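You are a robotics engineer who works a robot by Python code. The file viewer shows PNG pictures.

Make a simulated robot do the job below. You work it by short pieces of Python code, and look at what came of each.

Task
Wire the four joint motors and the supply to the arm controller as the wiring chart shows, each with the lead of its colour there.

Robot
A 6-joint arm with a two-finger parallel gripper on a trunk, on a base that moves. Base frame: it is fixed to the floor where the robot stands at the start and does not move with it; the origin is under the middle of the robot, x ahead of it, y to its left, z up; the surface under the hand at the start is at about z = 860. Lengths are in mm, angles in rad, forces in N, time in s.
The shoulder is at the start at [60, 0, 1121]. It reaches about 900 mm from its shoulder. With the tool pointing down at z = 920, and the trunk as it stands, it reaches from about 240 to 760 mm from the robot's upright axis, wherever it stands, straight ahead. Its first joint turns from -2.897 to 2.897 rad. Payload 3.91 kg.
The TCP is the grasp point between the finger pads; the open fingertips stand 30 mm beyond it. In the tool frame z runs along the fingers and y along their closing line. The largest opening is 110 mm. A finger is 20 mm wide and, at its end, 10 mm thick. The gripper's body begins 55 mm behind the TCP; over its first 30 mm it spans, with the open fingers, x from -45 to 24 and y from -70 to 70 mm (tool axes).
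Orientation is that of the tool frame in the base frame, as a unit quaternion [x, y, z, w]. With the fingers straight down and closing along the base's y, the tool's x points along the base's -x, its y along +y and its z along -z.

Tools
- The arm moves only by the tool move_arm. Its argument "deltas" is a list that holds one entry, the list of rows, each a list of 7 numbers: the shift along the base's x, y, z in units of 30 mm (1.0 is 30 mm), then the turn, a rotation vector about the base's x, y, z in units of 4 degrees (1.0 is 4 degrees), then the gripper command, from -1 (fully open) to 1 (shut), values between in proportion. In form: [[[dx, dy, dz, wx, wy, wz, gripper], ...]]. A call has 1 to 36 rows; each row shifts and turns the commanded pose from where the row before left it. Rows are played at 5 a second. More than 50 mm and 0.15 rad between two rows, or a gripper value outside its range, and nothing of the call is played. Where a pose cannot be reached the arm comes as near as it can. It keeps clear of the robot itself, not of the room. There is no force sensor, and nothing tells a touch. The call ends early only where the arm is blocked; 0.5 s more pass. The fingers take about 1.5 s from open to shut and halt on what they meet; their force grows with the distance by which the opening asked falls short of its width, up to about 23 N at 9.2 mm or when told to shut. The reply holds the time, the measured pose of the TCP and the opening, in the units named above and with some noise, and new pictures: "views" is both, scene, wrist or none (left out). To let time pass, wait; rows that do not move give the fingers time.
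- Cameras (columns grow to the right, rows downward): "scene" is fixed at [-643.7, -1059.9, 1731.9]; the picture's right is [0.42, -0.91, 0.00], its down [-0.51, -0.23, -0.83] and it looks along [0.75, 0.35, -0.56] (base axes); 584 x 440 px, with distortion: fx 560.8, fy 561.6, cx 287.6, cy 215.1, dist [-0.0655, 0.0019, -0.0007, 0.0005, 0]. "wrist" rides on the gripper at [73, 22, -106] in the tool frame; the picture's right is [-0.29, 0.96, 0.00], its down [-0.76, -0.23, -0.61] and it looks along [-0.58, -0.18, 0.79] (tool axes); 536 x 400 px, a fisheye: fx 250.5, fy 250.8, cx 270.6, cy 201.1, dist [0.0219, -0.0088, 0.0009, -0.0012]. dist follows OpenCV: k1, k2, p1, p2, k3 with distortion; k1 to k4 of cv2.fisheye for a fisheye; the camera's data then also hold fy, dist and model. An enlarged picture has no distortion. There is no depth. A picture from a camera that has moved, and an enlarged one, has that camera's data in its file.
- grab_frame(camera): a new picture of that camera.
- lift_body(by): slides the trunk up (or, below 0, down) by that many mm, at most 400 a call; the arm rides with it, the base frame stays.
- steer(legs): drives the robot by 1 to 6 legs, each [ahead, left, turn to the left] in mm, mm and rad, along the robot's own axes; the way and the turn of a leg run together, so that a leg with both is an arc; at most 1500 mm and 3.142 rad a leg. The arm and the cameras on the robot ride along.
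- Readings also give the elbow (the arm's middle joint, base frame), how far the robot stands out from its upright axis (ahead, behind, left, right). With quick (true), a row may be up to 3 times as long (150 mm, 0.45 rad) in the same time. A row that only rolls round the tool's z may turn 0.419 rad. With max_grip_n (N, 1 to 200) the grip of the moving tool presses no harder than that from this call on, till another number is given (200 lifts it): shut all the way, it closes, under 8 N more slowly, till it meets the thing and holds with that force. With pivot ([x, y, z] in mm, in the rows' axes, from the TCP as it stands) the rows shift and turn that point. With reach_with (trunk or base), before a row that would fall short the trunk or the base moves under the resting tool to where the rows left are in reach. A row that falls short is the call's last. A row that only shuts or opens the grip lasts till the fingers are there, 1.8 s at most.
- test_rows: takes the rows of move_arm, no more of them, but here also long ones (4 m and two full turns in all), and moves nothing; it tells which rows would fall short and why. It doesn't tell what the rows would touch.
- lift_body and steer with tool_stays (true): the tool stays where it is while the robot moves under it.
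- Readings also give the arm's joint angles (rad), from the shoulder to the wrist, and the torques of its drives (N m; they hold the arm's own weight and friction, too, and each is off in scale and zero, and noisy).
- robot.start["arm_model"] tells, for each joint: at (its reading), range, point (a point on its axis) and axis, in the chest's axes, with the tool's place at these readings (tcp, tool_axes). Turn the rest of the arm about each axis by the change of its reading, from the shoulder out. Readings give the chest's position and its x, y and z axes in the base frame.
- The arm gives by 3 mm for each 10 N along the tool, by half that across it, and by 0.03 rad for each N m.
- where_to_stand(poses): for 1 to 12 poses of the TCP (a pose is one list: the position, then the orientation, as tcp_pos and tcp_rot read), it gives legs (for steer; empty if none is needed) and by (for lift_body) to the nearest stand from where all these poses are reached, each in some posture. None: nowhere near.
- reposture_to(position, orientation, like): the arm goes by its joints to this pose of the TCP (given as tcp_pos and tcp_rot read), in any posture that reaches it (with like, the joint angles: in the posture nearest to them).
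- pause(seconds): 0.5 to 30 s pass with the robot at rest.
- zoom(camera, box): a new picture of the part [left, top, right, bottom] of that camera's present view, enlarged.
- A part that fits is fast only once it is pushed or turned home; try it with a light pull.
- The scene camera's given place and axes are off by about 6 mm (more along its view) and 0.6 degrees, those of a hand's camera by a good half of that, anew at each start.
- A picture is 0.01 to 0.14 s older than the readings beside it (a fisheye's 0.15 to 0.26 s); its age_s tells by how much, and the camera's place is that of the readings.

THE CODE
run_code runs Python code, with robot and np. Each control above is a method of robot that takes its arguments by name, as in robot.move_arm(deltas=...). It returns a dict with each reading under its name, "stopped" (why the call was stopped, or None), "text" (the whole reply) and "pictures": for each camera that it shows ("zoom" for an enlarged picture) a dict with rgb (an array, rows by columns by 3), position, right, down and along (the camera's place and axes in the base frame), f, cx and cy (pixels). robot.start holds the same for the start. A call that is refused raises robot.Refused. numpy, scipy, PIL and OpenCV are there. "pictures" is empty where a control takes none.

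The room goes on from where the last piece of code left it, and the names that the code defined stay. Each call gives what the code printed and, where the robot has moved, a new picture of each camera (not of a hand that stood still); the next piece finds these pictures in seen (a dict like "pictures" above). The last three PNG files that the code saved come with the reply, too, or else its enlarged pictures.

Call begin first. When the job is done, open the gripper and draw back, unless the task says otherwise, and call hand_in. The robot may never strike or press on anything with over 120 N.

Request:
begin()

```text
The code runs in /workdir/runs/start0.
time: 0.0
tcp_pos: [458.9, 86.8, 1221.0]
tcp_rot: [0.0, 1.0, -0.001, 0.001]
finger_gap: 110.1
joint angles: [-0.215, 0.284, 0.0, 1.354, 0.0, 1.503, 0.215]
joint torques: [0.53, -12.0, -0.79, -10.89, 0.05, 0.16, 0.03]
elbow: [131.9, 15.5, 1477.5]
trunk travel left (down, up): [-561.0, 29.0]
robot x, y, heading: [-2.2, 2.8, -0.001]
stands out: [504.0, 296.0, 296.0, 296.0]
chest position: [0.5, 1.9, 1119.5]
chest axes: [[1.0, 0.0, -0.0005], [0.0, 1.0, -0.0006], [0.0005, 0.0006, 1.0]]
at 0 s; pictures: scene, wrist
```

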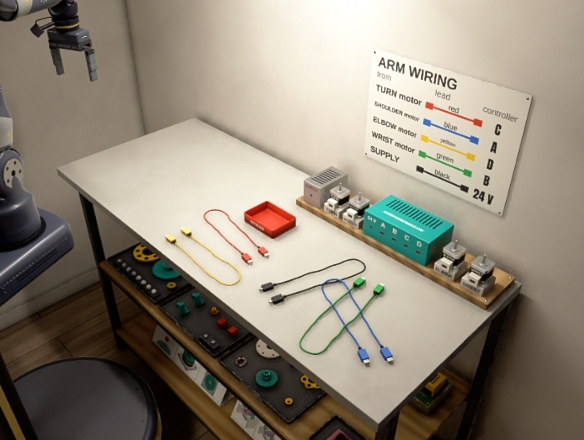

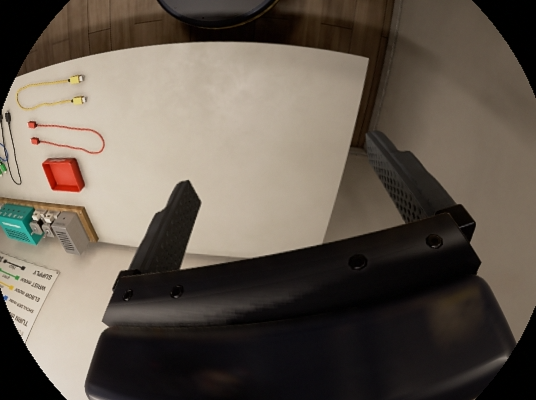

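```python
import pprint
print({k:v for k,v in robot.start.items() if k not in('pictures',)})
from PIL import Image
r=robot.zoom(camera='scene',box=[350,40,550,220]); Image.fromarray(r['pictures']['zoom']['rgb']).save('a.png')
print({k:v for k,v in r['pictures']['zoom'].items() if k!='rgb'}, r['pictures']['zoom']['rgb'].shape)
r=robot.zoom(camera='scene',box=[290,150,520,320]); Image.fromarray(r['pictures']['zoom']['rgb']).save('b.png')
r=robot.zoom(camera='scene',box=[150,185,420,385]); Image.fromarray(r['pictures']['zoom']['rgb']).save('c.png')
```

```text
{'stopped': None, 'text': 'time: 0.0\ntcp_pos: [458.9, 86.8, 1221.0]\ntcp_rot: [0.0, 1.0, -0.001, 0.001]\nfinger_gap: 110.1\njoint angles: [-0.215, 0.284, 0.0, 1.354, 0.0, 1.503, 0.215]\njoint torques: [0.53, -12.0, -0.79, -10.89, 0.05, 0.16, 0.03]\nelbow: [131.9, 15.5, 1477.5]\ntrunk travel left (down, up): [-561.0, 29.0]\nrobot x, y, heading: [-2.2, 2.8, -0.001]\nstands out: [504.0, 296.0, 296.0, 296.0]\nchest position: [0.5, 1.9, 1119.5]\nchest axes: [[1.0, 0.0, -0.0005], [0.0, 1.0, -0.0006], [0.0005, 0.0006, 1.0]]', 'time': 0.0, 'tcp_pos': [458.9, 86.8, 1221.0], 'tcp_rot': [0.0, 1.0, -0.001, 0.001], 'finger_gap': 110.1, 'joint angles': [-0.215, 0.284, 0.0, 1.354, 0.0, 1.503, 0.215], 'joint torques': [0.53, -12.0, -0.79, -10.89, 0.05, 0.16, 0.03], 'elbow': [131.9, 15.5, 1477.5], 'trunk travel left (down, up)': [-561.0, 29.0], 'robot x, y, heading': [-2.2, 2.8, -0.001], 'stands out': [504.0, 296.0, 296.0, 296.0], 'chest position': [0.5, 1.9, 1119.5], 'chest axes': [[1.0, 0.0, -0.0005], [0.0, 1.0, -0.0006], [0.0005, 0.0006, 1.0]], 'arm_model': {'at': [-0.21468, 0.28431, 0.0, 1.3549, 0.0, 1.50238, 0.21468], 'range': [[-2.86234, 2.86234], [-1.46608, 2.05949], [0.0, 0.0], [0.03491, 2.6529], [-2.86234, 2.86234], [-2.00713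, 2.00713], [-3.00197, 3.00197]], 'point': [[59.6, -0.6, -165.4], [59.5, -0.7, 0.2], [89.4, 5.8, 105.0], [131.0, 14.7, 358.0], [233.8, 37.2, 320.8], [456.5, 85.8, 305.3], [456.5, 85.8, 235.3]], 'axis': [[0.0005, 0.0006, -1.0], [-0.213, 0.977, 0.0005], [0.0, 0.0, 0.0], [-0.213, 0.977, 0.0005], [0.9748, 0.2126, -0.0678], [-0.213, 0.977, 0.0004], [0.0006, 0.0006, -1.0]], 'slides': [False, False, False, False, False, False, False], 'tcp': [456.6, 85.9, 100.3], 'tool_axes': [[-1.0, 0.0, -0.0006], [0.0, 1.0, 0.0006], [0.0006, 0.0006, -1.0]]}}
{'position': array([ -643.7, -1059.9,  1731.9]), 'right': array([ 0.4167, -0.909 ,  0.    ]), 'down': array([-0.5087, -0.2332, -0.8288]), 'along': array([ 0.7534,  0.3454, -0.5596]), 'f': 1353.9, 'cx': -106.7, 'cy': 430.5, 'age_s': 0.114} (443, 584, 3)
at 0 s; pictures: a.png, b.png, c.png
```

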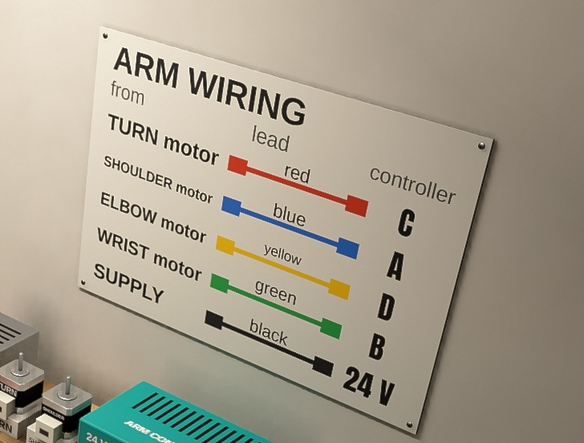

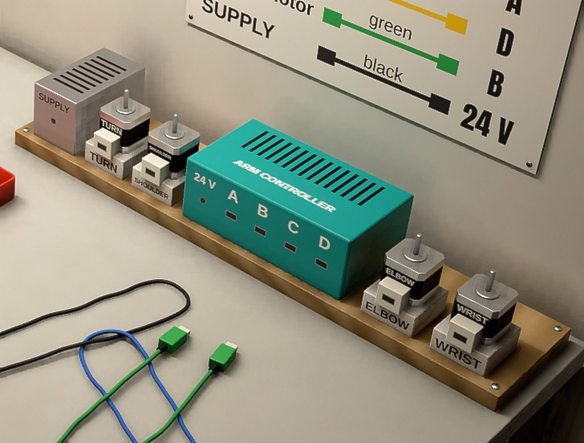

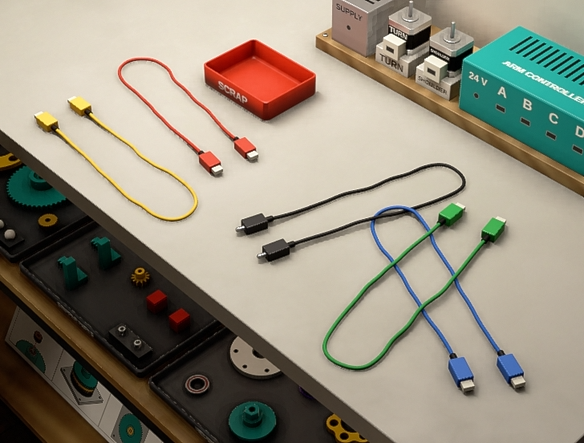

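```python
import cv2, time
from scipy.spatial.transform import Rotation as Rot
np.set_printoptions(precision=2,suppress=True,linewidth=150)
def ray(p,u,v):
    d=np.array([(u-p['cx'])/p['f'],(v-p['cy'])/p.get('fy',p['f'])])
    if 'dist' in p and p.get('dist') is not None:
        K=np.array([[p['f'],0,p['cx']],[0,p.get('fy',p['f']),p['cy']],[0,0,1.]])
        if 'fish' in str(p.get('model','')):
            d=cv2.fisheye.undistortPoints(np.array([[[u,v]]],float),K,np.array(p['dist'],float)[:4]).ravel()
        else:
            d=cv2.undistortPoints(np.array([[[u,v]]],float),K,np.array(p['dist'],float)).ravel()
    w=np.array(p['right'])*d[0]+np.array(p['down'])*d[1]+np.array(p['along'])
    return np.array(p['position'],float),w/np.linalg.norm(w)
def hit(p,u,v,z,ax=2):
    o,w=ray(p,u,v); return o+w*(z-o[ax])/w[ax]
S=robot.start['pictures']['scene']
print({k:v for k,v in S.items() if k!='rgb'})
print({k:v for k,v in robot.start['pictures']['wrist'].items() if k!='rgb'})
for n,(u,v) in dict(c1=(57,168),c2=(197,118),c3=(521,285),c4=(380,427),y1=(171,239),y2=(186,231),r1=(247,258),r2=(263,251),k1=(267,286),k2=(278,299),g1=(359,283),g2=(379,290),b1=(363,356),b2=(387,355),bl=(296,203),br=(486,309),tray=(270,222)).items():
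    print(n,hit(S,u,v,860))
Z={}
for n,b in dict(a=[295,160,385,230],b=[355,195,455,270],c=[425,235,515,310]).items():
    r=robot.zoom(camera='scene',box=b); Z[n]=r['pictures']['zoom']; Image.fromarray(Z[n]['rgb']).save(n+'.png')
```

```text
{'position': array([ -643.7, -1059.9,  1731.9]), 'right': array([ 0.42, -0.91,  0.  ]), 'down': array([-0.51, -0.23, -0.83]), 'along': array([ 0.75,  0.35, -0.56]), 'f': 560.8, 'cx': 287.6, 'cy': 215.1, 'fy': 561.6, 'dist': array([-0.07,  0.  , -0.  ,  0.  ,  0.  ]), 'model': 'radial', 'age_s': 0.114}
{'position': array([ 385.8,  110.7, 1324.6]), 'right': array([ 0.29,  0.96, -0.  ]), 'down': array([ 0.76, -0.23,  0.61]), 'along': array([ 0.58, -0.18, -0.79]), 'f': 250.5, 'cx': 270.6, 'cy': 201.1, 'fy': 250.8, 'dist': array([ 0.02, -0.01,  0.  , -0.  ]), 'model': 'fisheye', 'age_s': 0.194}
c1 [466.41 265.   860.  ]
c2 [979.42  58.28 860.  ]
c3 [  491.57 -1147.83   860.  ]
c4 [ -18.16 -955.52  860.  ]
y1 [ 301.06 -290.49  860.  ]
y2 [ 348.   -306.52  860.  ]
r1 [ 314.04 -509.25  860.  ]
r2 [ 356.24 -532.75  860.  ]
k1 [ 240.5  -601.42  860.  ]
k2 [ 210.94 -644.01  860.  ]
g1 [ 340.33 -794.14  860.  ]
g2 [ 336.08 -844.51  860.  ]
b1 [ 129.07 -874.25  860.  ]
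b2 [ 151.75 -918.1   860.  ]
bl [ 596.53 -517.83  860.  ]
br [  373.54 -1083.33   860.  ]
tray [ 479.59 -492.08  860.  ]
at 0 s; pictures: a.png, b.png, c.png
```

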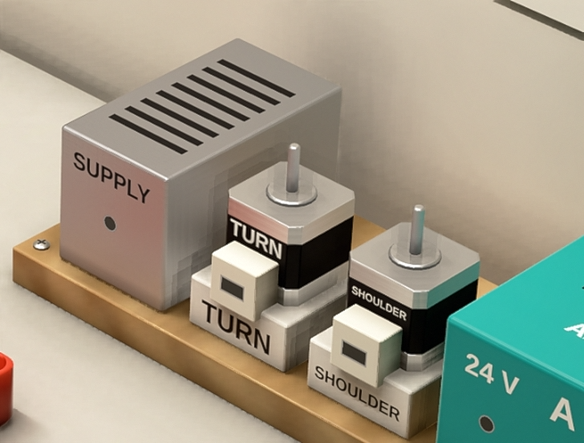

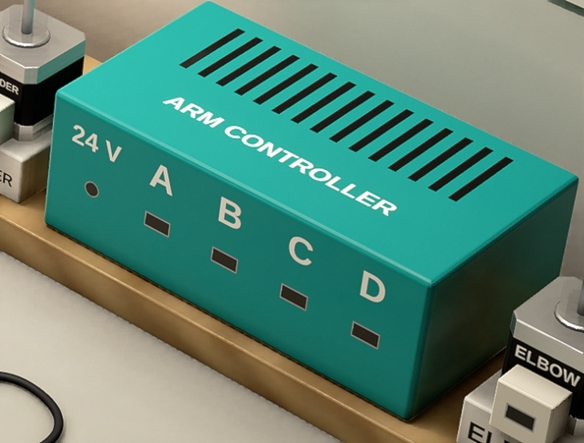

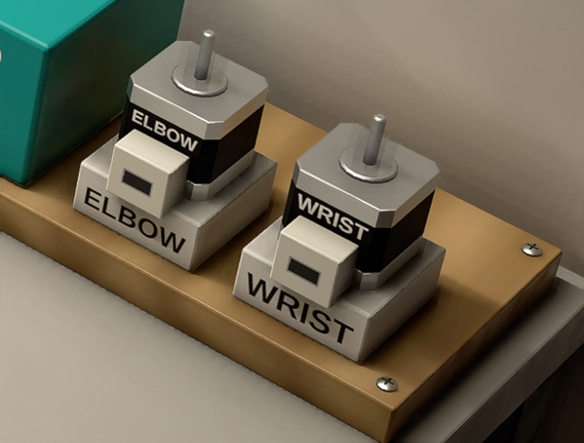

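```python
for n,b in dict(a=[155,200,280,275],b=[250,255,395,320],c=[335,325,410,375]).items():
    r=robot.zoom(camera='scene',box=b); Z[n]=r['pictures']['zoom']; Image.fromarray(Z[n]['rgb']).save(n+'.png')
print(r['text'])
```

```text
7.69 times; it has an f, cx and cy of its own
at 0 s; pictures: a.png, b.png, c.png
```

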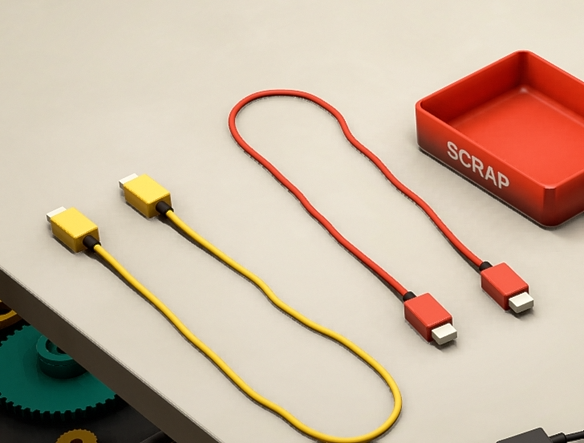

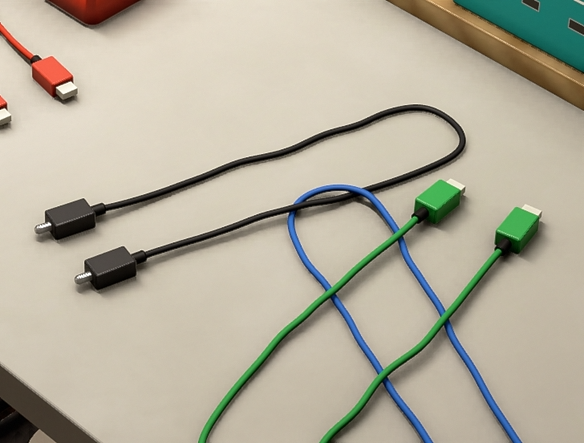

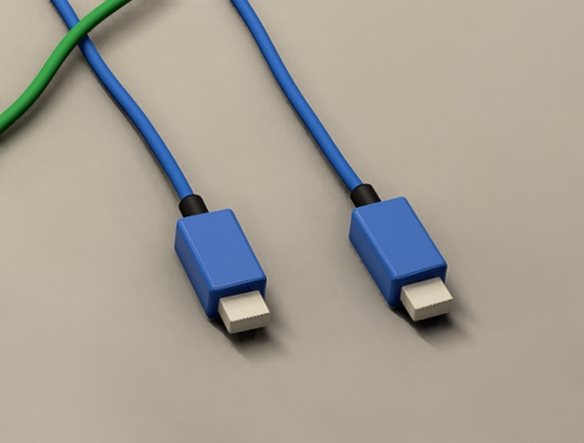

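```python
r=robot.steer(legs=[[-30,10,0],[0,0,-0.379],[0,-250,0]])
print(r['text'])
```

```text
time: 3.7
tcp_pos: [334.1, -313.1, 1220.9]
tcp_rot: [0.187, 0.982, -0.001, -0.001]
finger_gap: 110.1
joint angles: [-0.215, 0.284, 0.0, 1.354, 0.0, 1.503, 0.215]
joint torques: [0.54, -12.09, -0.87, -10.78, 0.06, 0.16, 0.03]
elbow: [1.8, -260.6, 1480.4]
trunk travel left (down, up): [-561.0, 29.0]
robot x, y, heading: [-121.8, -225.7, -0.379]
stands out: [504.0, 296.0, 296.0, 296.0]
chest position: [-123.0, -225.5, 1121.3]
chest axes: [[0.93, -0.3674, -0.0005], [0.3674, 0.93, -0.0005], [0.0006, 0.0003, 1.0]]
at 4 s; pictures: scene, wrist
```

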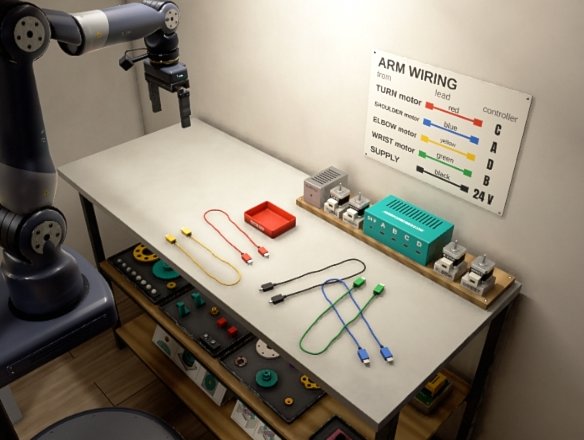

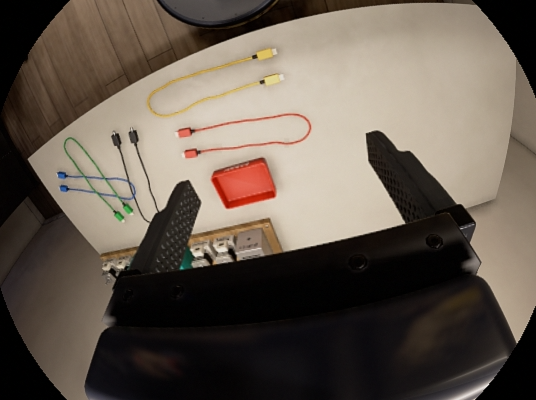

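```python
r=robot.steer(legs=[[0,-290,0]])
print(r['text'])
last=r
TH=-0.379
Rz=lambda a: Rot.from_rotvec([0,0,a]).as_matrix()
RT=Rz(TH)   # table frame -> base
def T2B(p): return RT@np.array(p,float)
def B2T(p): return RT.T@np.array(p,float)
R0=np.diag([-1.,1,-1])
def ori(yaw=0,tilt=0,roll=0):
    # table frame orientation: yaw(deg) heading of plug nose, tilt(deg) fingers lean toward nose
    return Rz(np.radians(yaw))@Rot.from_rotvec([np.radians(roll),0,0]).as_matrix()@Rot.from_rotvec([0,-np.radians(tilt),0]).as_matrix()@R0
def pose(r=None):
    r=r or last
    return B2T(r['tcp_pos']), RT.T@Rot.from_quat(r['tcp_rot']).as_matrix()
def ypr(R):
    e=Rot.from_matrix(R@R0.T).as_euler('ZXY',degrees=True); return np.array([e[0],-e[2],e[1]])
def toT(p):
    q=dict(p)
    for k in('position','right','down','along'): q[k]=B2T(p[k])
    return q
print(pose()[0],ypr(pose()[1]))
print(ori(0,25)[:,2])
```

```text
time: 5.7
tcp_pos: [228.4, -581.5, 1220.1]
tcp_rot: [0.183, 0.983, 0.0, 0.0]
finger_gap: 110.1
joint angles: [-0.215, 0.284, 0.0, 1.354, 0.0, 1.503, 0.215]
joint torques: [0.31, -11.86, -0.9, -11.17, -0.04, 0.23, 0.07]
elbow: [-103.9, -532.1, 1479.0]
trunk travel left (down, up): [-561.0, 29.0]
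robot x, y, heading: [-234.4, -497.7, -0.366]
stands out: [504.0, 296.0, 296.0, 296.0]
chest position: [-228.8, -497.0, 1122.1]
chest axes: [[0.9327, -0.3608, -0.0005], [0.3608, 0.9327, -0.0012], [0.0009, 0.0009, 1.0]]
[ 427.34 -455.73 1220.1 ] [ 0.62 -0.    0.  ]
[ 0.42  0.   -0.91]
at 6 s; pictures: scene, wrist
```

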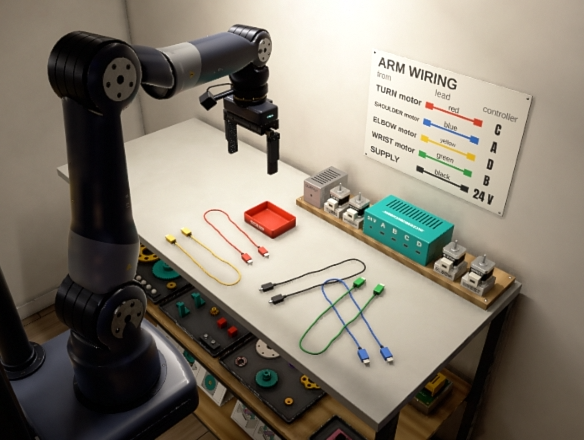

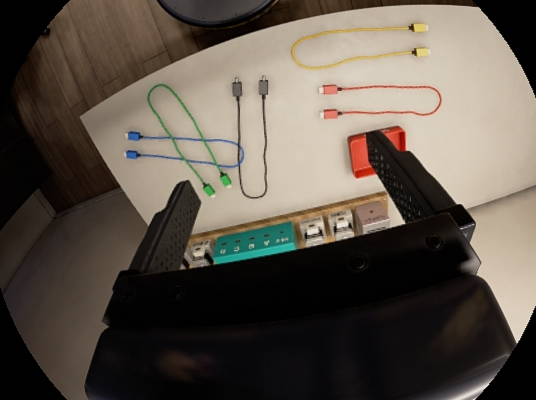

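```python
W=toT(seen['wrist'])
for uv in [(80,118),(200,43),(300,17),(420,5)]: print(hit(W,*uv,860))
print('robot',B2T([*last['robot x, y, heading'][:2],0]))
cmdp,cmdR=pose(); grip=-1.0
def gap2g(gap): return float(np.clip(1-2*gap/110.,-1,1))
def rows_for(p0,Ra,p1,Rb,g,step=30,astep=7):
    dp=T2B(np.array(p1)-p0); w=T2B(Rot.from_matrix(Rb@Ra.T).as_rotvec())
    n=int(max(1,np.ceil(np.linalg.norm(dp)/step),np.ceil(np.degrees(np.linalg.norm(w))/astep)))
    return [[*(dp/n/30),*(np.degrees(w)/n/4),g]]*n
def play(rows,views='none',**kw):
    global last
    for i in range(0,len(rows),36):
        rr=[[float(x) for x in q] for q in rows[i:i+36]]
        k=dict(kw)
        if views!='none' and i+36>=len(rows): k['views']=views
        last=robot.move_arm(deltas=[rr],**k)
        if last['stopped']: print('STOPPED',last['stopped']); print(last['text']); return False
    return True
def go(p=None,R=None,g=None,step=30,astep=7,views='none',hold=0,quiet=False,**kw):
    global cmdp,cmdR,grip
    p=cmdp if p is None else np.array(p,float); R=cmdR if R is None else R
    if g is not None: grip=g
    rows=rows_for(cmdp,cmdR,p,R,grip,step,astep)+[[0]*6+[grip]]*hold
    ok=play(rows,views,**kw)
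    if ok: cmdp,cmdR=p.copy(),R.copy()
    else: cmdp,cmdR=pose()
    if not quiet: st()
    return ok
def st():
    p,R=pose(); print('t',last['time'],'tcp',p,'ypr',ypr(R),'err',p-cmdp,'gap',last['finger_gap'],'q',np.array(last['joint angles']))
def test(ps):
    rows=[];p0,Ra=cmdp,cmdR
    for p,R in ps:
        rows+=rows_for(p0,Ra,p,R,grip,150,25); p0,Ra=np.array(p,float),R
    print(robot.test_rows(deltas=[[[float(x) for x in q] for q in rows]])['text'])
test([([640,-560,1050],ori(0,25))])
go([600,-560,1060],ori(0,25),views='both')
print(last['text'])
```

```text
[ 345.88 -884.8   860.  ]
[ 324.92 -554.71  860.  ]
[ 333.48 -375.76  860.  ]
[ 336.88 -142.6   860.  ]
robot [ -33.62 -549.11    0.  ]
every row is in reach
t 8.5 tcp [ 599.96 -558.88 1061.6 ] ypr [ 0.12 24.92  0.05] err [-0.04  1.12  1.6 ] gap 110.1 q [ 0.04  0.65  0.    1.4   0.02  0.66 -0.04]
time: 8.5
tcp_pos: [350.6, -741.2, 1061.6]
tcp_rot: [0.183, 0.959, -0.04, 0.212]
finger_gap: 110.1
joint angles: [0.037, 0.653, 0.0, 1.395, 0.019, 0.658, -0.04]
joint torques: [0.67, -18.62, -0.87, -9.72, 0.09, -0.32, 0.0]
elbow: [8.7, -596.4, 1428.7]
joints allow a turn about the tool's z of: [2.967, -2.967]
trunk travel left (down, up): [-561.0, 29.0]
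robot x, y, heading: [-234.4, -497.7, -0.366]
stands out: [651.0, 296.0, 296.0, 296.0]
chest position: [-228.9, -496.8, 1122.1]
chest axes: [[0.9326, -0.3608, -0.0008], [0.3608, 0.9326, -0.0004], [0.0009, 0.0001, 1.0]]
at 9 s; pictures: scene, wrist
```

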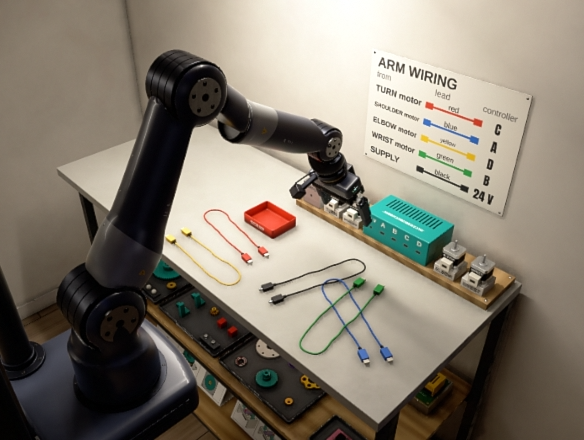

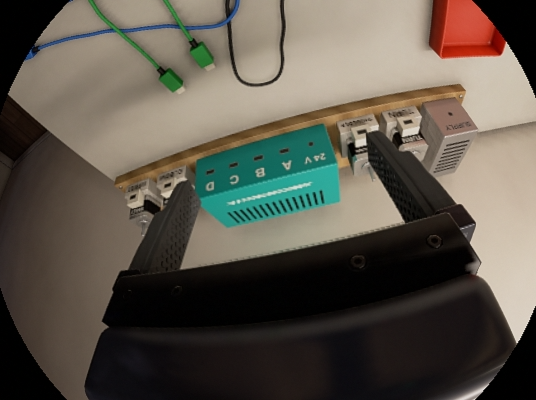

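```python
W0=robot.start['pictures']['wrist']
p0=np.array(robot.start['tcp_pos']); Rs=Rot.from_quat(robot.start['tcp_rot']).as_matrix()
W=toT(seen['wrist']); pp,RR=pose()
print(RR.T@(W['position']-pp), (RR.T@np.c_[W['right'],W['down'],W['along']]).round(4).tolist())
print(W0['dist'].tolist())
def proj(p,X):
    X=np.atleast_2d(np.array(X,float))-p['position']
    c=np.c_[X@p['right'],X@p['down'],X@p['along']]
    K=np.array([[p['f'],0,p['cx']],[0,p.get('fy',p['f']),p['cy']],[0,0,1.]])
    if p.get('dist') is not None:
        if 'fish' in p['model']:
            return cv2.fisheye.projectPoints(c[None],np.zeros(3),np.zeros(3),K,np.array(p['dist'],float)[:4])[0].reshape(-1,2)
        return cv2.projectPoints(c,np.zeros(3),np.zeros(3),K,np.array(p['dist'],float))[0].reshape(-1,2)
    return c[:,:2]/c[:,2:]*p['f']+[p['cx'],p['cy']]
for uv in [(311,144),(284,151),(258,158),(234,165),(211,172),(450,115)]: print(hit(W,*uv,765,0))
go([660,-600,970],ori(0,25),views='wrist')
r=robot.zoom(camera='wrist',box=[190,110,350,230]); z=r['pictures']['zoom']; Image.fromarray(z['rgb']).save('a.png')
print({k:v for k,v in z.items() if k!='rgb'}, z['rgb'].shape); print(r['text']); print(r.keys())
```

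```text
[  73.71   22.48 -104.14] [[-0.2917, -0.7588, -0.5822], [0.9565, -0.2309, -0.1782], [0.0008, -0.609, 0.7932]]
[0.0219, -0.0088, 0.0009, -0.0012]
[ 765.   -524.35  899.87]
[ 765.   -563.74  899.98]
[ 765.   -602.45  899.95]
[ 765.   -639.68  900.36]
[ 765.   -677.45  900.81]
[ 765.   -298.6   901.29]
t 9.8 tcp [ 659.3  -602.74  972.1 ] ypr [ 0.14 24.9   0.16] err [-0.7  -2.74  2.1 ] gap 110.1 q [ 0.11  0.93  0.    1.2   0.08  0.58 -0.16]
{'position': array([ 294.4, -740.5, 1035.7]), 'right': array([0.6 , 0.79, 0.12]), 'down': array([ 0.32, -0.38,  0.87]), 'along': array([ 0.74, -0.48, -0.48]), 'f': 777.0, 'cx': 270.0, 'cy': 373.9, 'age_s': 0.192} (536, 536, 3)
3.10 times; it has an f, cx and cy of its own
dict_keys(['stopped', 'text', '3.10 times; it has an f, cx and cy of its own', 'pictures'])
at 10 s; pictures: scene, wrist, a.png
```

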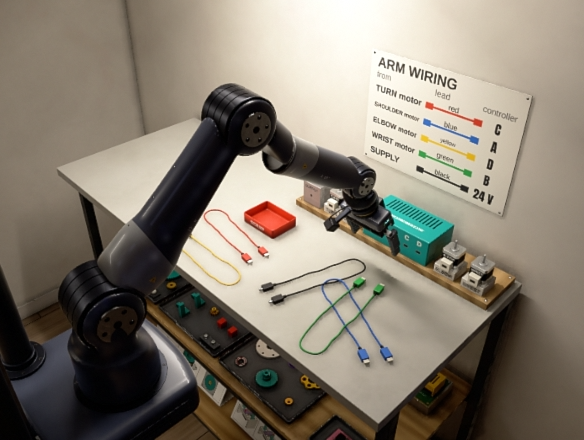

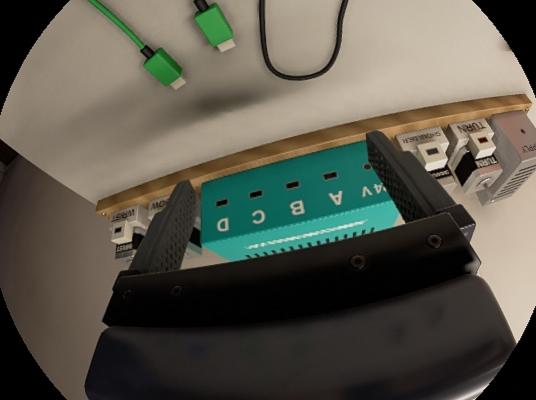

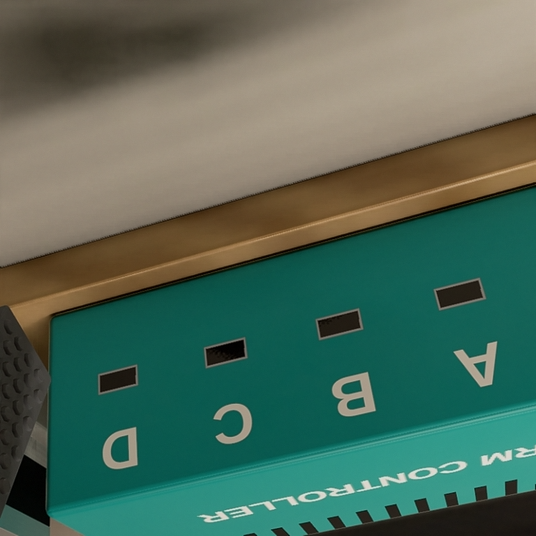

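```python
for i in range(8):
    last=robot.move_arm(deltas=[[[0,0,0,0,0,0,grip]]],views='wrist')
    W=toT(last['pictures']['wrist']); pp,RR=pose()
    print(last['time'],pp,ypr(RR),W['position'],W['along'].round(4).tolist(),RR.T@(W['position']-pp),last['joint angles'])
for i in range(4):
    r=robot.grab_frame(camera='wrist'); W=toT(r['pictures']['wrist']); print(W['position'],W['along'].round(4).tolist(), r.keys())
```

```text
10.1 [ 659.56 -602.85  972.4 ] [ 0.12 24.92  0.05] [ 547.71 -579.04 1035.8 ] [0.8616, -0.1767, -0.4757] [  74.68   24.1  -104.59] [0.113, 0.932, 0.0, 1.196, 0.08, 0.583, -0.161]
10.4 [ 659.43 -602.8   972.3 ] [ 0.12 24.92  0.05] [ 547.58 -578.99 1035.7 ] [0.8617, -0.1768, -0.4756] [  74.68   24.1  -104.59] [0.113, 0.932, 0.0, 1.196, 0.08, 0.583, -0.161]
10.7 [ 659.43 -602.8   972.4 ] [ 0.12 24.92  0.05] [ 547.58 -578.99 1035.8 ] [0.8617, -0.1768, -0.4756] [  74.68   24.1  -104.59] [0.113, 0.932, 0.0, 1.196, 0.08, 0.583, -0.161]
11.0 [ 659.43 -602.8   972.4 ] [ 0.12 24.92  0.05] [ 547.58 -578.99 1035.8 ] [0.8617, -0.1768, -0.4756] [  74.68   24.1  -104.59] [0.113, 0.932, 0.0, 1.196, 0.08, 0.583, -0.161]
11.3 [ 659.43 -602.8   972.4 ] [ 0.12 24.92  0.05] [ 547.58 -578.99 1035.8 ] [0.8617, -0.1768, -0.4756] [  74.68   24.1  -104.59] [0.113, 0.932, 0.0, 1.196, 0.08, 0.583, -0.161]
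11.6 [ 659.43 -602.8   972.4 ] [ 0.12 24.92  0.05] [ 547.58 -578.99 1035.8 ] [0.8617, -0.1768, -0.4756] [  74.68   24.1  -104.59] [0.113, 0.932, 0.0, 1.196, 0.08, 0.583, -0.161]
11.9 [ 659.43 -602.8   972.4 ] [ 0.12 24.92  0.05] [ 547.58 -578.99 1035.8 ] [0.8617, -0.1768, -0.4756] [  74.68   24.1  -104.59] [0.113, 0.932, 0.0, 1.196, 0.08, 0.583, -0.161]
12.2 [ 659.43 -602.8   972.4 ] [ 0.12 24.92  0.05] [ 547.58 -578.99 1035.8 ] [0.8617, -0.1768, -0.4756] [  74.68   24.1  -104.59] [0.113, 0.932, 0.0, 1.196, 0.08, 0.583, -0.161]
[ 547.58 -578.99 1035.8 ] [0.8617, -0.1768, -0.4756] dict_keys(['stopped', 'text', 'taken', 'pictures'])
[ 547.58 -578.99 1035.8 ] [0.8617, -0.1768, -0.4756] dict_keys(['stopped', 'text', 'taken', 'pictures'])
[ 547.58 -578.99 1035.8 ] [0.8617, -0.1768, -0.4756] dict_keys(['stopped', 'text', 'taken', 'pictures'])
[ 547.58 -578.99 1035.8 ] [0.8617, -0.1768, -0.4756] dict_keys(['stopped', 'text', 'taken', 'pictures'])
at 12 s; pictures: scene, wrist
```

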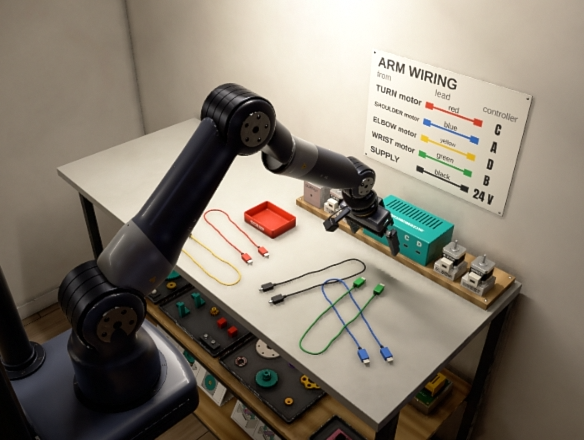

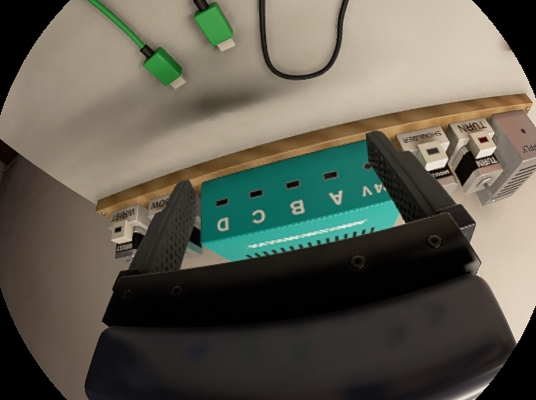

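```python
def grab(cam='wrist'):
    return toT(robot.grab_frame(camera=cam)['pictures'][cam])
def snap(X,size=85,W=None,cam='wrist'):
    W=W or grab(cam)
    u,v=proj(W,X)[0]; h,w=W['rgb'].shape[:2]
    u=np.clip(u,size/2,w-size/2); v=np.clip(v,size/2,h-size/2)
    b=[int(round(u-size/2)),int(round(v-size/2)),int(round(u+size/2)),int(round(v+size/2))]
    return toT(robot.zoom(camera=cam,box=b)['pictures']['zoom'])
def save(im,n='a'):
    if isinstance(im,dict): im=im['rgb']
    Image.fromarray(im).save(n+'.png')
def ortho(p,O,ex,ey,w,h,s):
    # picture of plane through O, image right=ex, image down=ey, w x h mm, s px/mm
    xs=(np.arange(int(w*s))+.5)/s-w/2; ys=(np.arange(int(h*s))+.5)/s-h/2
    X=np.array(O,float)+xs[None,:,None]*np.array(ex,float)+ys[:,None,None]*np.array(ey,float)
    uv=proj(p,X.reshape(-1,3)).reshape(len(ys),len(xs),2).astype(np.float32)
    return cv2.remap(p['rgb'],uv[...,0],uv[...,1],cv2.INTER_CUBIC),X
def settle(n=2): play([[0]*6+[grip]]*n)
cal=[]
poses=[([660,-600,970],0,25,0),([685,-620,950],0,25,0),([680,-620,960],0,10,0),([660,-620,1000],0,0,0),([660,-660,970],25,25,0),([660,-570,970],-25,25,0),([620,-620,990],0,35,0),([660,-620,990],0,20,15),([660,-620,990],0,20,-15),([600,-620,1050],0,15,0),([690,-640,955],0,25,0),([690,-600,955],0,25,0)]
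for p,y,t,ro in poses:
    go(p,ori(y,t,ro),hold=2)
    W=grab(); zs=[snap([765,v,900],90,W) for v in(-583,-659)]
    cal.append(dict(W=W,zs=zs,tcp=pose(),cmd=(cmdp.copy(),cmdR.copy()),q=last['joint angles']))
ims=[]
for c in cal:
    ims.append(np.hstack([ortho(z,[765,v,903],[0,-1,0],[0,0,-1],76,40,5)[0] for z,v in zip(c['zs'],(-583,-659))]))
save(np.hstack([np.vstack(ims[:6]),np.vstack(ims[6:])]))
```

```text
t 12.9 tcp [ 659.43 -602.8   972.4 ] ypr [ 0.12 24.92  0.05] err [-0.57 -2.8   2.4 ] gap 110.1 q [ 0.11  0.93  0.    1.2   0.08  0.58 -0.16]
t 13.8 tcp [ 684.   -622.61  950.4 ] ypr [ 0.12 24.92  0.05] err [-1.   -2.61  0.4 ] gap 110.1 q [ 0.14  1.03  0.    1.07  0.1   0.61 -0.2 ]
t 14.9 tcp [ 678.21 -621.58  958.7 ] ypr [-0.03 10.02  0.17] err [-1.79 -1.58 -1.3 ] gap 110.1 q [ 0.13  1.1   0.    0.83  0.03  1.03 -0.14]
t 16.2 tcp [ 657.69 -618.99 1001.  ] ypr [-0.07 -0.18  0.32] err [-2.31  1.01  1.  ] gap 110.1 q [ 0.13  1.1   0.    0.7   0.    1.34 -0.12]
t 17.8 tcp [ 660.97 -661.27  971.  ] ypr [25.11 24.96 -0.05] err [ 0.97 -1.27  1.  ] gap 110.1 q [ 0.28  1.    0.    1.07  0.4   0.78 -0.95]
t 19.9 tcp [ 660.07 -571.97  970.  ] ypr [-25.22  25.11   0.2 ] err [ 0.07 -1.97  0.  ] gap 110.1 q [-0.01  0.95  0.    1.17 -0.32  0.65  0.68]
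t 21.2 tcp [ 617.78 -621.21  990.5 ] ypr [-0.17 35.09  0.03] err [-2.22 -1.21  0.5 ] gap 110.1 q [ 0.17  0.79  0.    1.48  0.33  0.28 -0.45]
t 22.5 tcp [ 657.84 -619.9   991.2 ] ypr [-0.09 19.81 15.11] err [-2.16  0.1   1.2 ] gap 110.1 q [ 0.23  0.96  0.    1.07  0.43  0.86 -0.41]
t 24.0 tcp [ 658.77 -620.06  989.3 ] ypr [  0.1   20.08 -14.81] err [-1.23 -0.06 -0.7 ] gap 110.1 q [ 0.05  0.94  0.    1.13 -0.34  0.74  0.12]
t 25.1 tcp [ 596.58 -619.32 1050.9 ] ypr [-0.11 14.94  0.19] err [-3.42  0.68  0.9 ] gap 110.1 q [ 0.15  0.73  0.    1.25  0.05  0.9  -0.16]
t 26.6 tcp [ 687.63 -641.18  954.4 ] ypr [-0.22 25.15  0.17] err [-2.37 -1.18 -0.6 ] gap 110.1 q [ 0.18  1.04  0.    1.05  0.13  0.63 -0.25]
t 27.8 tcp [ 688.69 -601.15  953.  ] ypr [-0.22 25.15  0.17] err [-1.31 -1.15 -2.  ] gap 110.1 q [ 0.1   1.03  0.    1.07  0.08  0.61 -0.14]
at 28 s; pictures: scene, wrist, a.png
```

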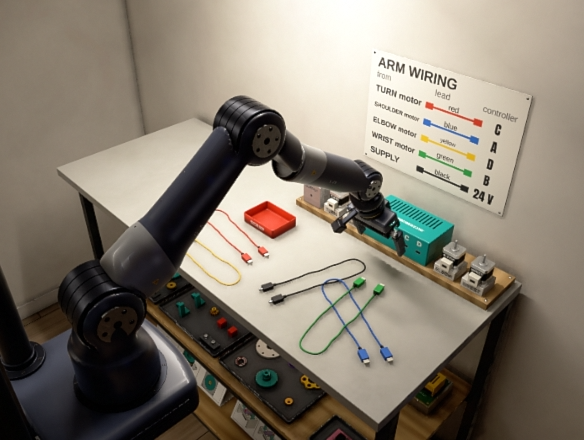

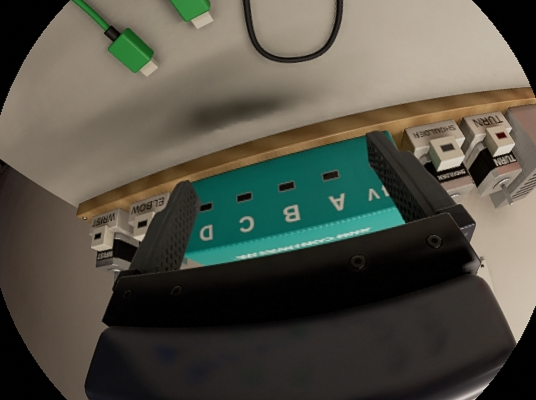

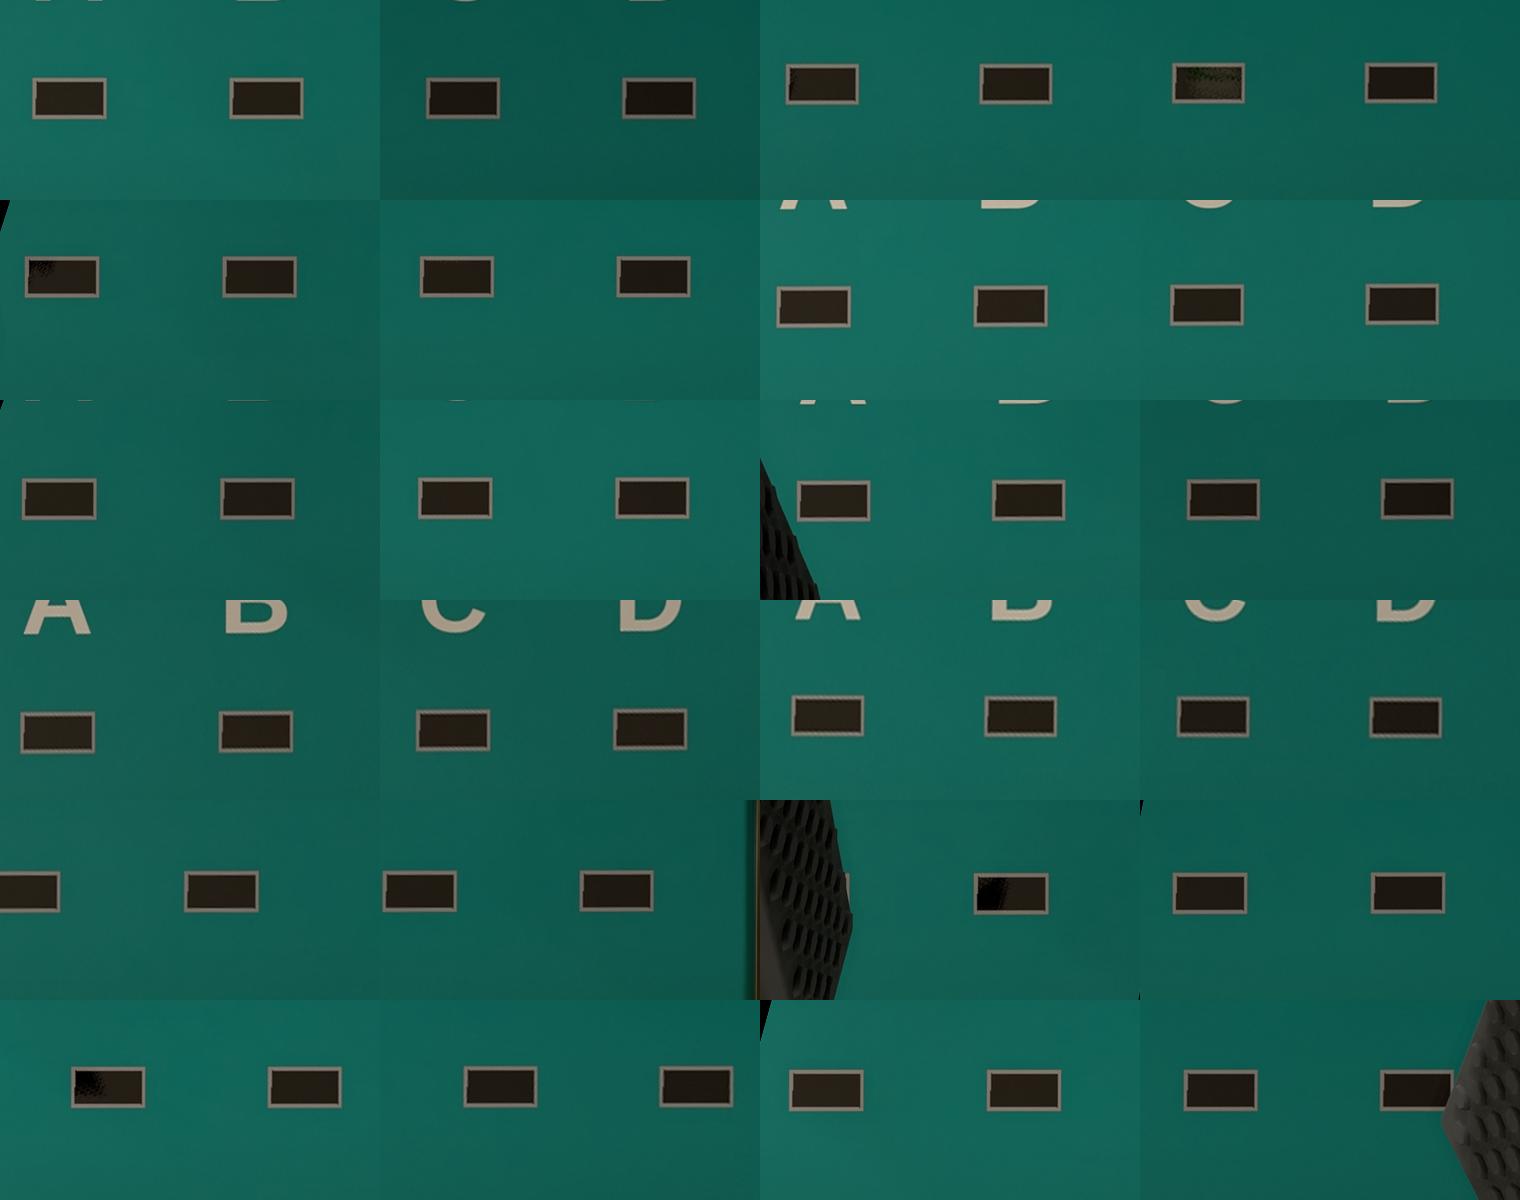

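```python
from scipy.optimize import least_squares
from scipy import ndimage as ndi
def teal_socks(z,O,w=76,h=44,s=8):
    im,X=ortho(z,O,[0,-1,0],[0,0,-1],w,h,s); im=im.astype(float)
    t=(im[...,1]-im[...,0])/(im[...,1]+5)   # teal-ness
    m=ndi.binary_fill_holes(t<0.42); m=ndi.binary_opening(m,iterations=2)
    lab,n=ndi.label(m); out=[]
    for i in range(1,n+1):
        k=lab==i; ys,xs=np.nonzero(k)
        ww=(xs.max()-xs.min()+1)/s; hh=(ys.max()-ys.min()+1)/s; a=k.sum()/s/s
        if xs.min()==0 or ys.min()==0 or xs.max()==k.shape[1]-1 or ys.max()==k.shape[0]-1: continue
        if 12<ww<17 and 6.5<hh<10.5 and a>0.85*ww*hh: out.append((X[k].mean(0),ww,hh))
    return out
obs=[]
for i,c in enumerate(cal):
    for z,v in zip(c['zs'],(-583,-659)):
        for X,ww,hh in teal_socks(z,[765,v,903],86):
            j=int(round((-X[1]-560)/39)); obs.append((i,j,X))
print(len(obs))
def camR(p): return np.c_[p['right'],p['down'],p['along']]
def orth(M):
    U,_,Vt=np.linalg.svd(M); return U@Vt
def res(x,mode):
    out=[]
    for i,j,X in obs:
        W=cal[i]['W']; C=orth(camR(W)); d=C.T@(X-W['position']); d/=np.linalg.norm(d)
        if mode=='cam': o=W['position']; Cc=C
        elif mode=='tcp': pp,RR=cal[i]['tcp']; o=pp+RR@CT; Cc=RR@CR
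        elif mode=='cmd': pp,RR=cal[i]['cmd']; o=pp+RR@CT; Cc=RR@CR
        o=o+Cc@x[:3]; w=Cc@Rot.from_rotvec(x[3:6]/1000).apply(d)
        P=x[6:9]+j*np.array([x[9],x[10],x[11]])
        e=(P-o)-w*((P-o)@w); out.append(e)
    return np.concatenate(out)
CT=np.array([73,22,-106.]); 
CR=orth(np.mean([c['tcp'][1].T@camR(c['W']) for c in cal],0))
print(np.array([c['tcp'][1].T@(c['W']['position']-c['tcp'][0]) for c in cal]))
print(np.array([c['cmd'][1].T@(c['W']['position']-c['cmd'][0]) for c in cal]))
for mode in('cam','tcp','cmd'):
    s=least_squares(res,[0,0,0,0,0,0,765,-560,903,0,-39,0],args=(mode,))
    print(mode,s.x,'rms',np.sqrt((s.fun**2).sum()/len(obs)))
    e=s.fun.reshape(-1,3); ii=np.array([o[0] for o in obs])
    print(np.array([e[ii==i].mean(0) for i in range(len(cal))]).T)
```

```text
46
[[  74.68   24.1  -104.59]
 [  71.5    24.27 -105.21]
 [  72.41   23.3  -107.06]
 [  72.22   24.17 -104.05]
 [  72.36   22.89 -104.84]
 [  74.27   23.73 -106.16]
 [  72.7    23.21 -104.11]
 [  73.28   22.4  -104.08]
 [  71.91   23.79 -104.68]
 [  73.19   23.15 -105.14]
 [  74.85   23.3  -104.22]
 [  72.79   24.98 -105.13]]
[[  74.08   21.01 -107.15]
 [  72.13   21.38 -106.13]
 [  74.41   21.49 -106.13]
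 [  74.17   24.71 -105.4 ]
 [  71.59   21.17 -105.65]
 [  73.54   22.19 -105.68]
 [  74.34   22.33 -105.64]
 [  74.57   22.83 -106.12]
 [  73.51   23.49 -104.41]
 [  76.08   23.74 -107.04]
 [  77.41   22.36 -104.51]
 [  74.97   24.07 -103.7 ]]
cam [  -2.     -2.17    3.78   -9.44    3.78   -3.25  748.23 -562.78  914.76    0.4   -35.73   -0.03] rms 0.9548865811584143
[[ 0.71 -0.58 -0.57 -0.16 -0.06 -0.07  0.04  0.18 -0.06 -0.06  0.69  0.13]
 [-0.19  0.36 -0.16 -0.87  0.19  0.75 -0.38 -0.22  0.55  0.21  0.79 -1.14]
 [ 1.22 -1.07 -0.64 -0.02 -0.04 -0.83  0.15  0.26 -0.15 -0.09  1.09  0.52]]
tcp [   0.29   -0.88    2.44  -10.38   -7.21   -8.18  747.62 -564.94  917.02    0.32  -35.69    0.28] rms 0.6672044964707586
[[-0.17  0.08  0.27 -0.6   0.07  0.07  0.05  0.13 -0.12  0.19 -0.31  0.35]
 [-0.36  0.24 -0.67 -0.68  0.41  0.56 -0.61 -0.25  0.27  0.46  0.36  0.47]
 [-0.19  0.06  0.52 -0.44  0.31 -0.46  0.12  0.16 -0.22  0.17 -0.58  0.54]]
cmd [  -8.23   -1.35    2.44  -14.21   17.05  -46.85  747.74 -566.62  913.66    1.63  -35.98    1.15] rms 1.435212971718625
[[ 0.44  0.23 -0.39 -0.67  0.93  0.61  0.07  0.09 -0.03 -0.45 -0.33 -0.77]
 [-1.61 -0.52 -1.34  0.11 -0.55  0.37 -1.12  0.68  2.17  0.26  0.72  1.35]
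 [ 1.19  0.38 -0.33 -0.56  1.13  0.5   0.25  0.21 -0.62 -0.49 -0.66 -1.54]]
at 28 s; pictures: none, as the robot has not moved
```

```python
gv=[]
for p,y,t in [([620,-635,960],0,25),([630,-635,930],-15,10),([640,-635,940],-20,-15),([610,-635,940],40,15),([610,-635,940],-70,15)]:
    go(p,ori(y,t),hold=2)
    W=grab(); zs=[snap(X,90,W) for X in([605,-612,868],[620,-660,868])]
    gv.append(dict(W=W,zs=zs,tcp=pose(),q=last['joint angles']))
save(np.vstack([np.hstack([cv2.resize(g['zs'][k]['rgb'],(400,400),interpolation=cv2.INTER_AREA) for g in gv]) for k in(0,1)]))
```

```text
t 29.0 tcp [ 619.16 -633.58  960.4 ] ypr [-0.19 25.24  0.3 ] err [-0.84  1.42  0.4 ] gap 110.1 q [ 0.18  0.88  0.    1.36  0.17  0.48 -0.3 ]
t 30.2 tcp [ 628.07 -633.26  930.2 ] ypr [-15.07  10.23  -0.23] err [-1.93  1.74  0.2 ] gap 110.1 q [ 0.15  1.03  0.    1.1  -0.03  0.84  0.14]
t 31.6 tcp [ 638.76 -635.24  941.1 ] ypr [-20.27 -15.     0.28] err [-1.24 -0.24  1.1 ] gap 110.1 q [0.17 1.31 0.   0.49 0.05 1.6  0.18]
t 34.0 tcp [ 607.12 -636.33  941.8 ] ypr [40.03 14.87 -0.19] err [-2.88 -1.33  1.8 ] gap 110.1 q [ 0.23  0.98  0.    1.18  0.27  0.85 -1.09]
t 37.7 tcp [ 609.67 -635.42  941.  ] ypr [-70.12  14.96  -0.25] err [-0.33 -0.42  1.  ] gap 110.1 q [ 0.08  1.    0.    1.12 -0.3   0.93  1.32]
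at 38 s; pictures: scene, wrist, a.png
```

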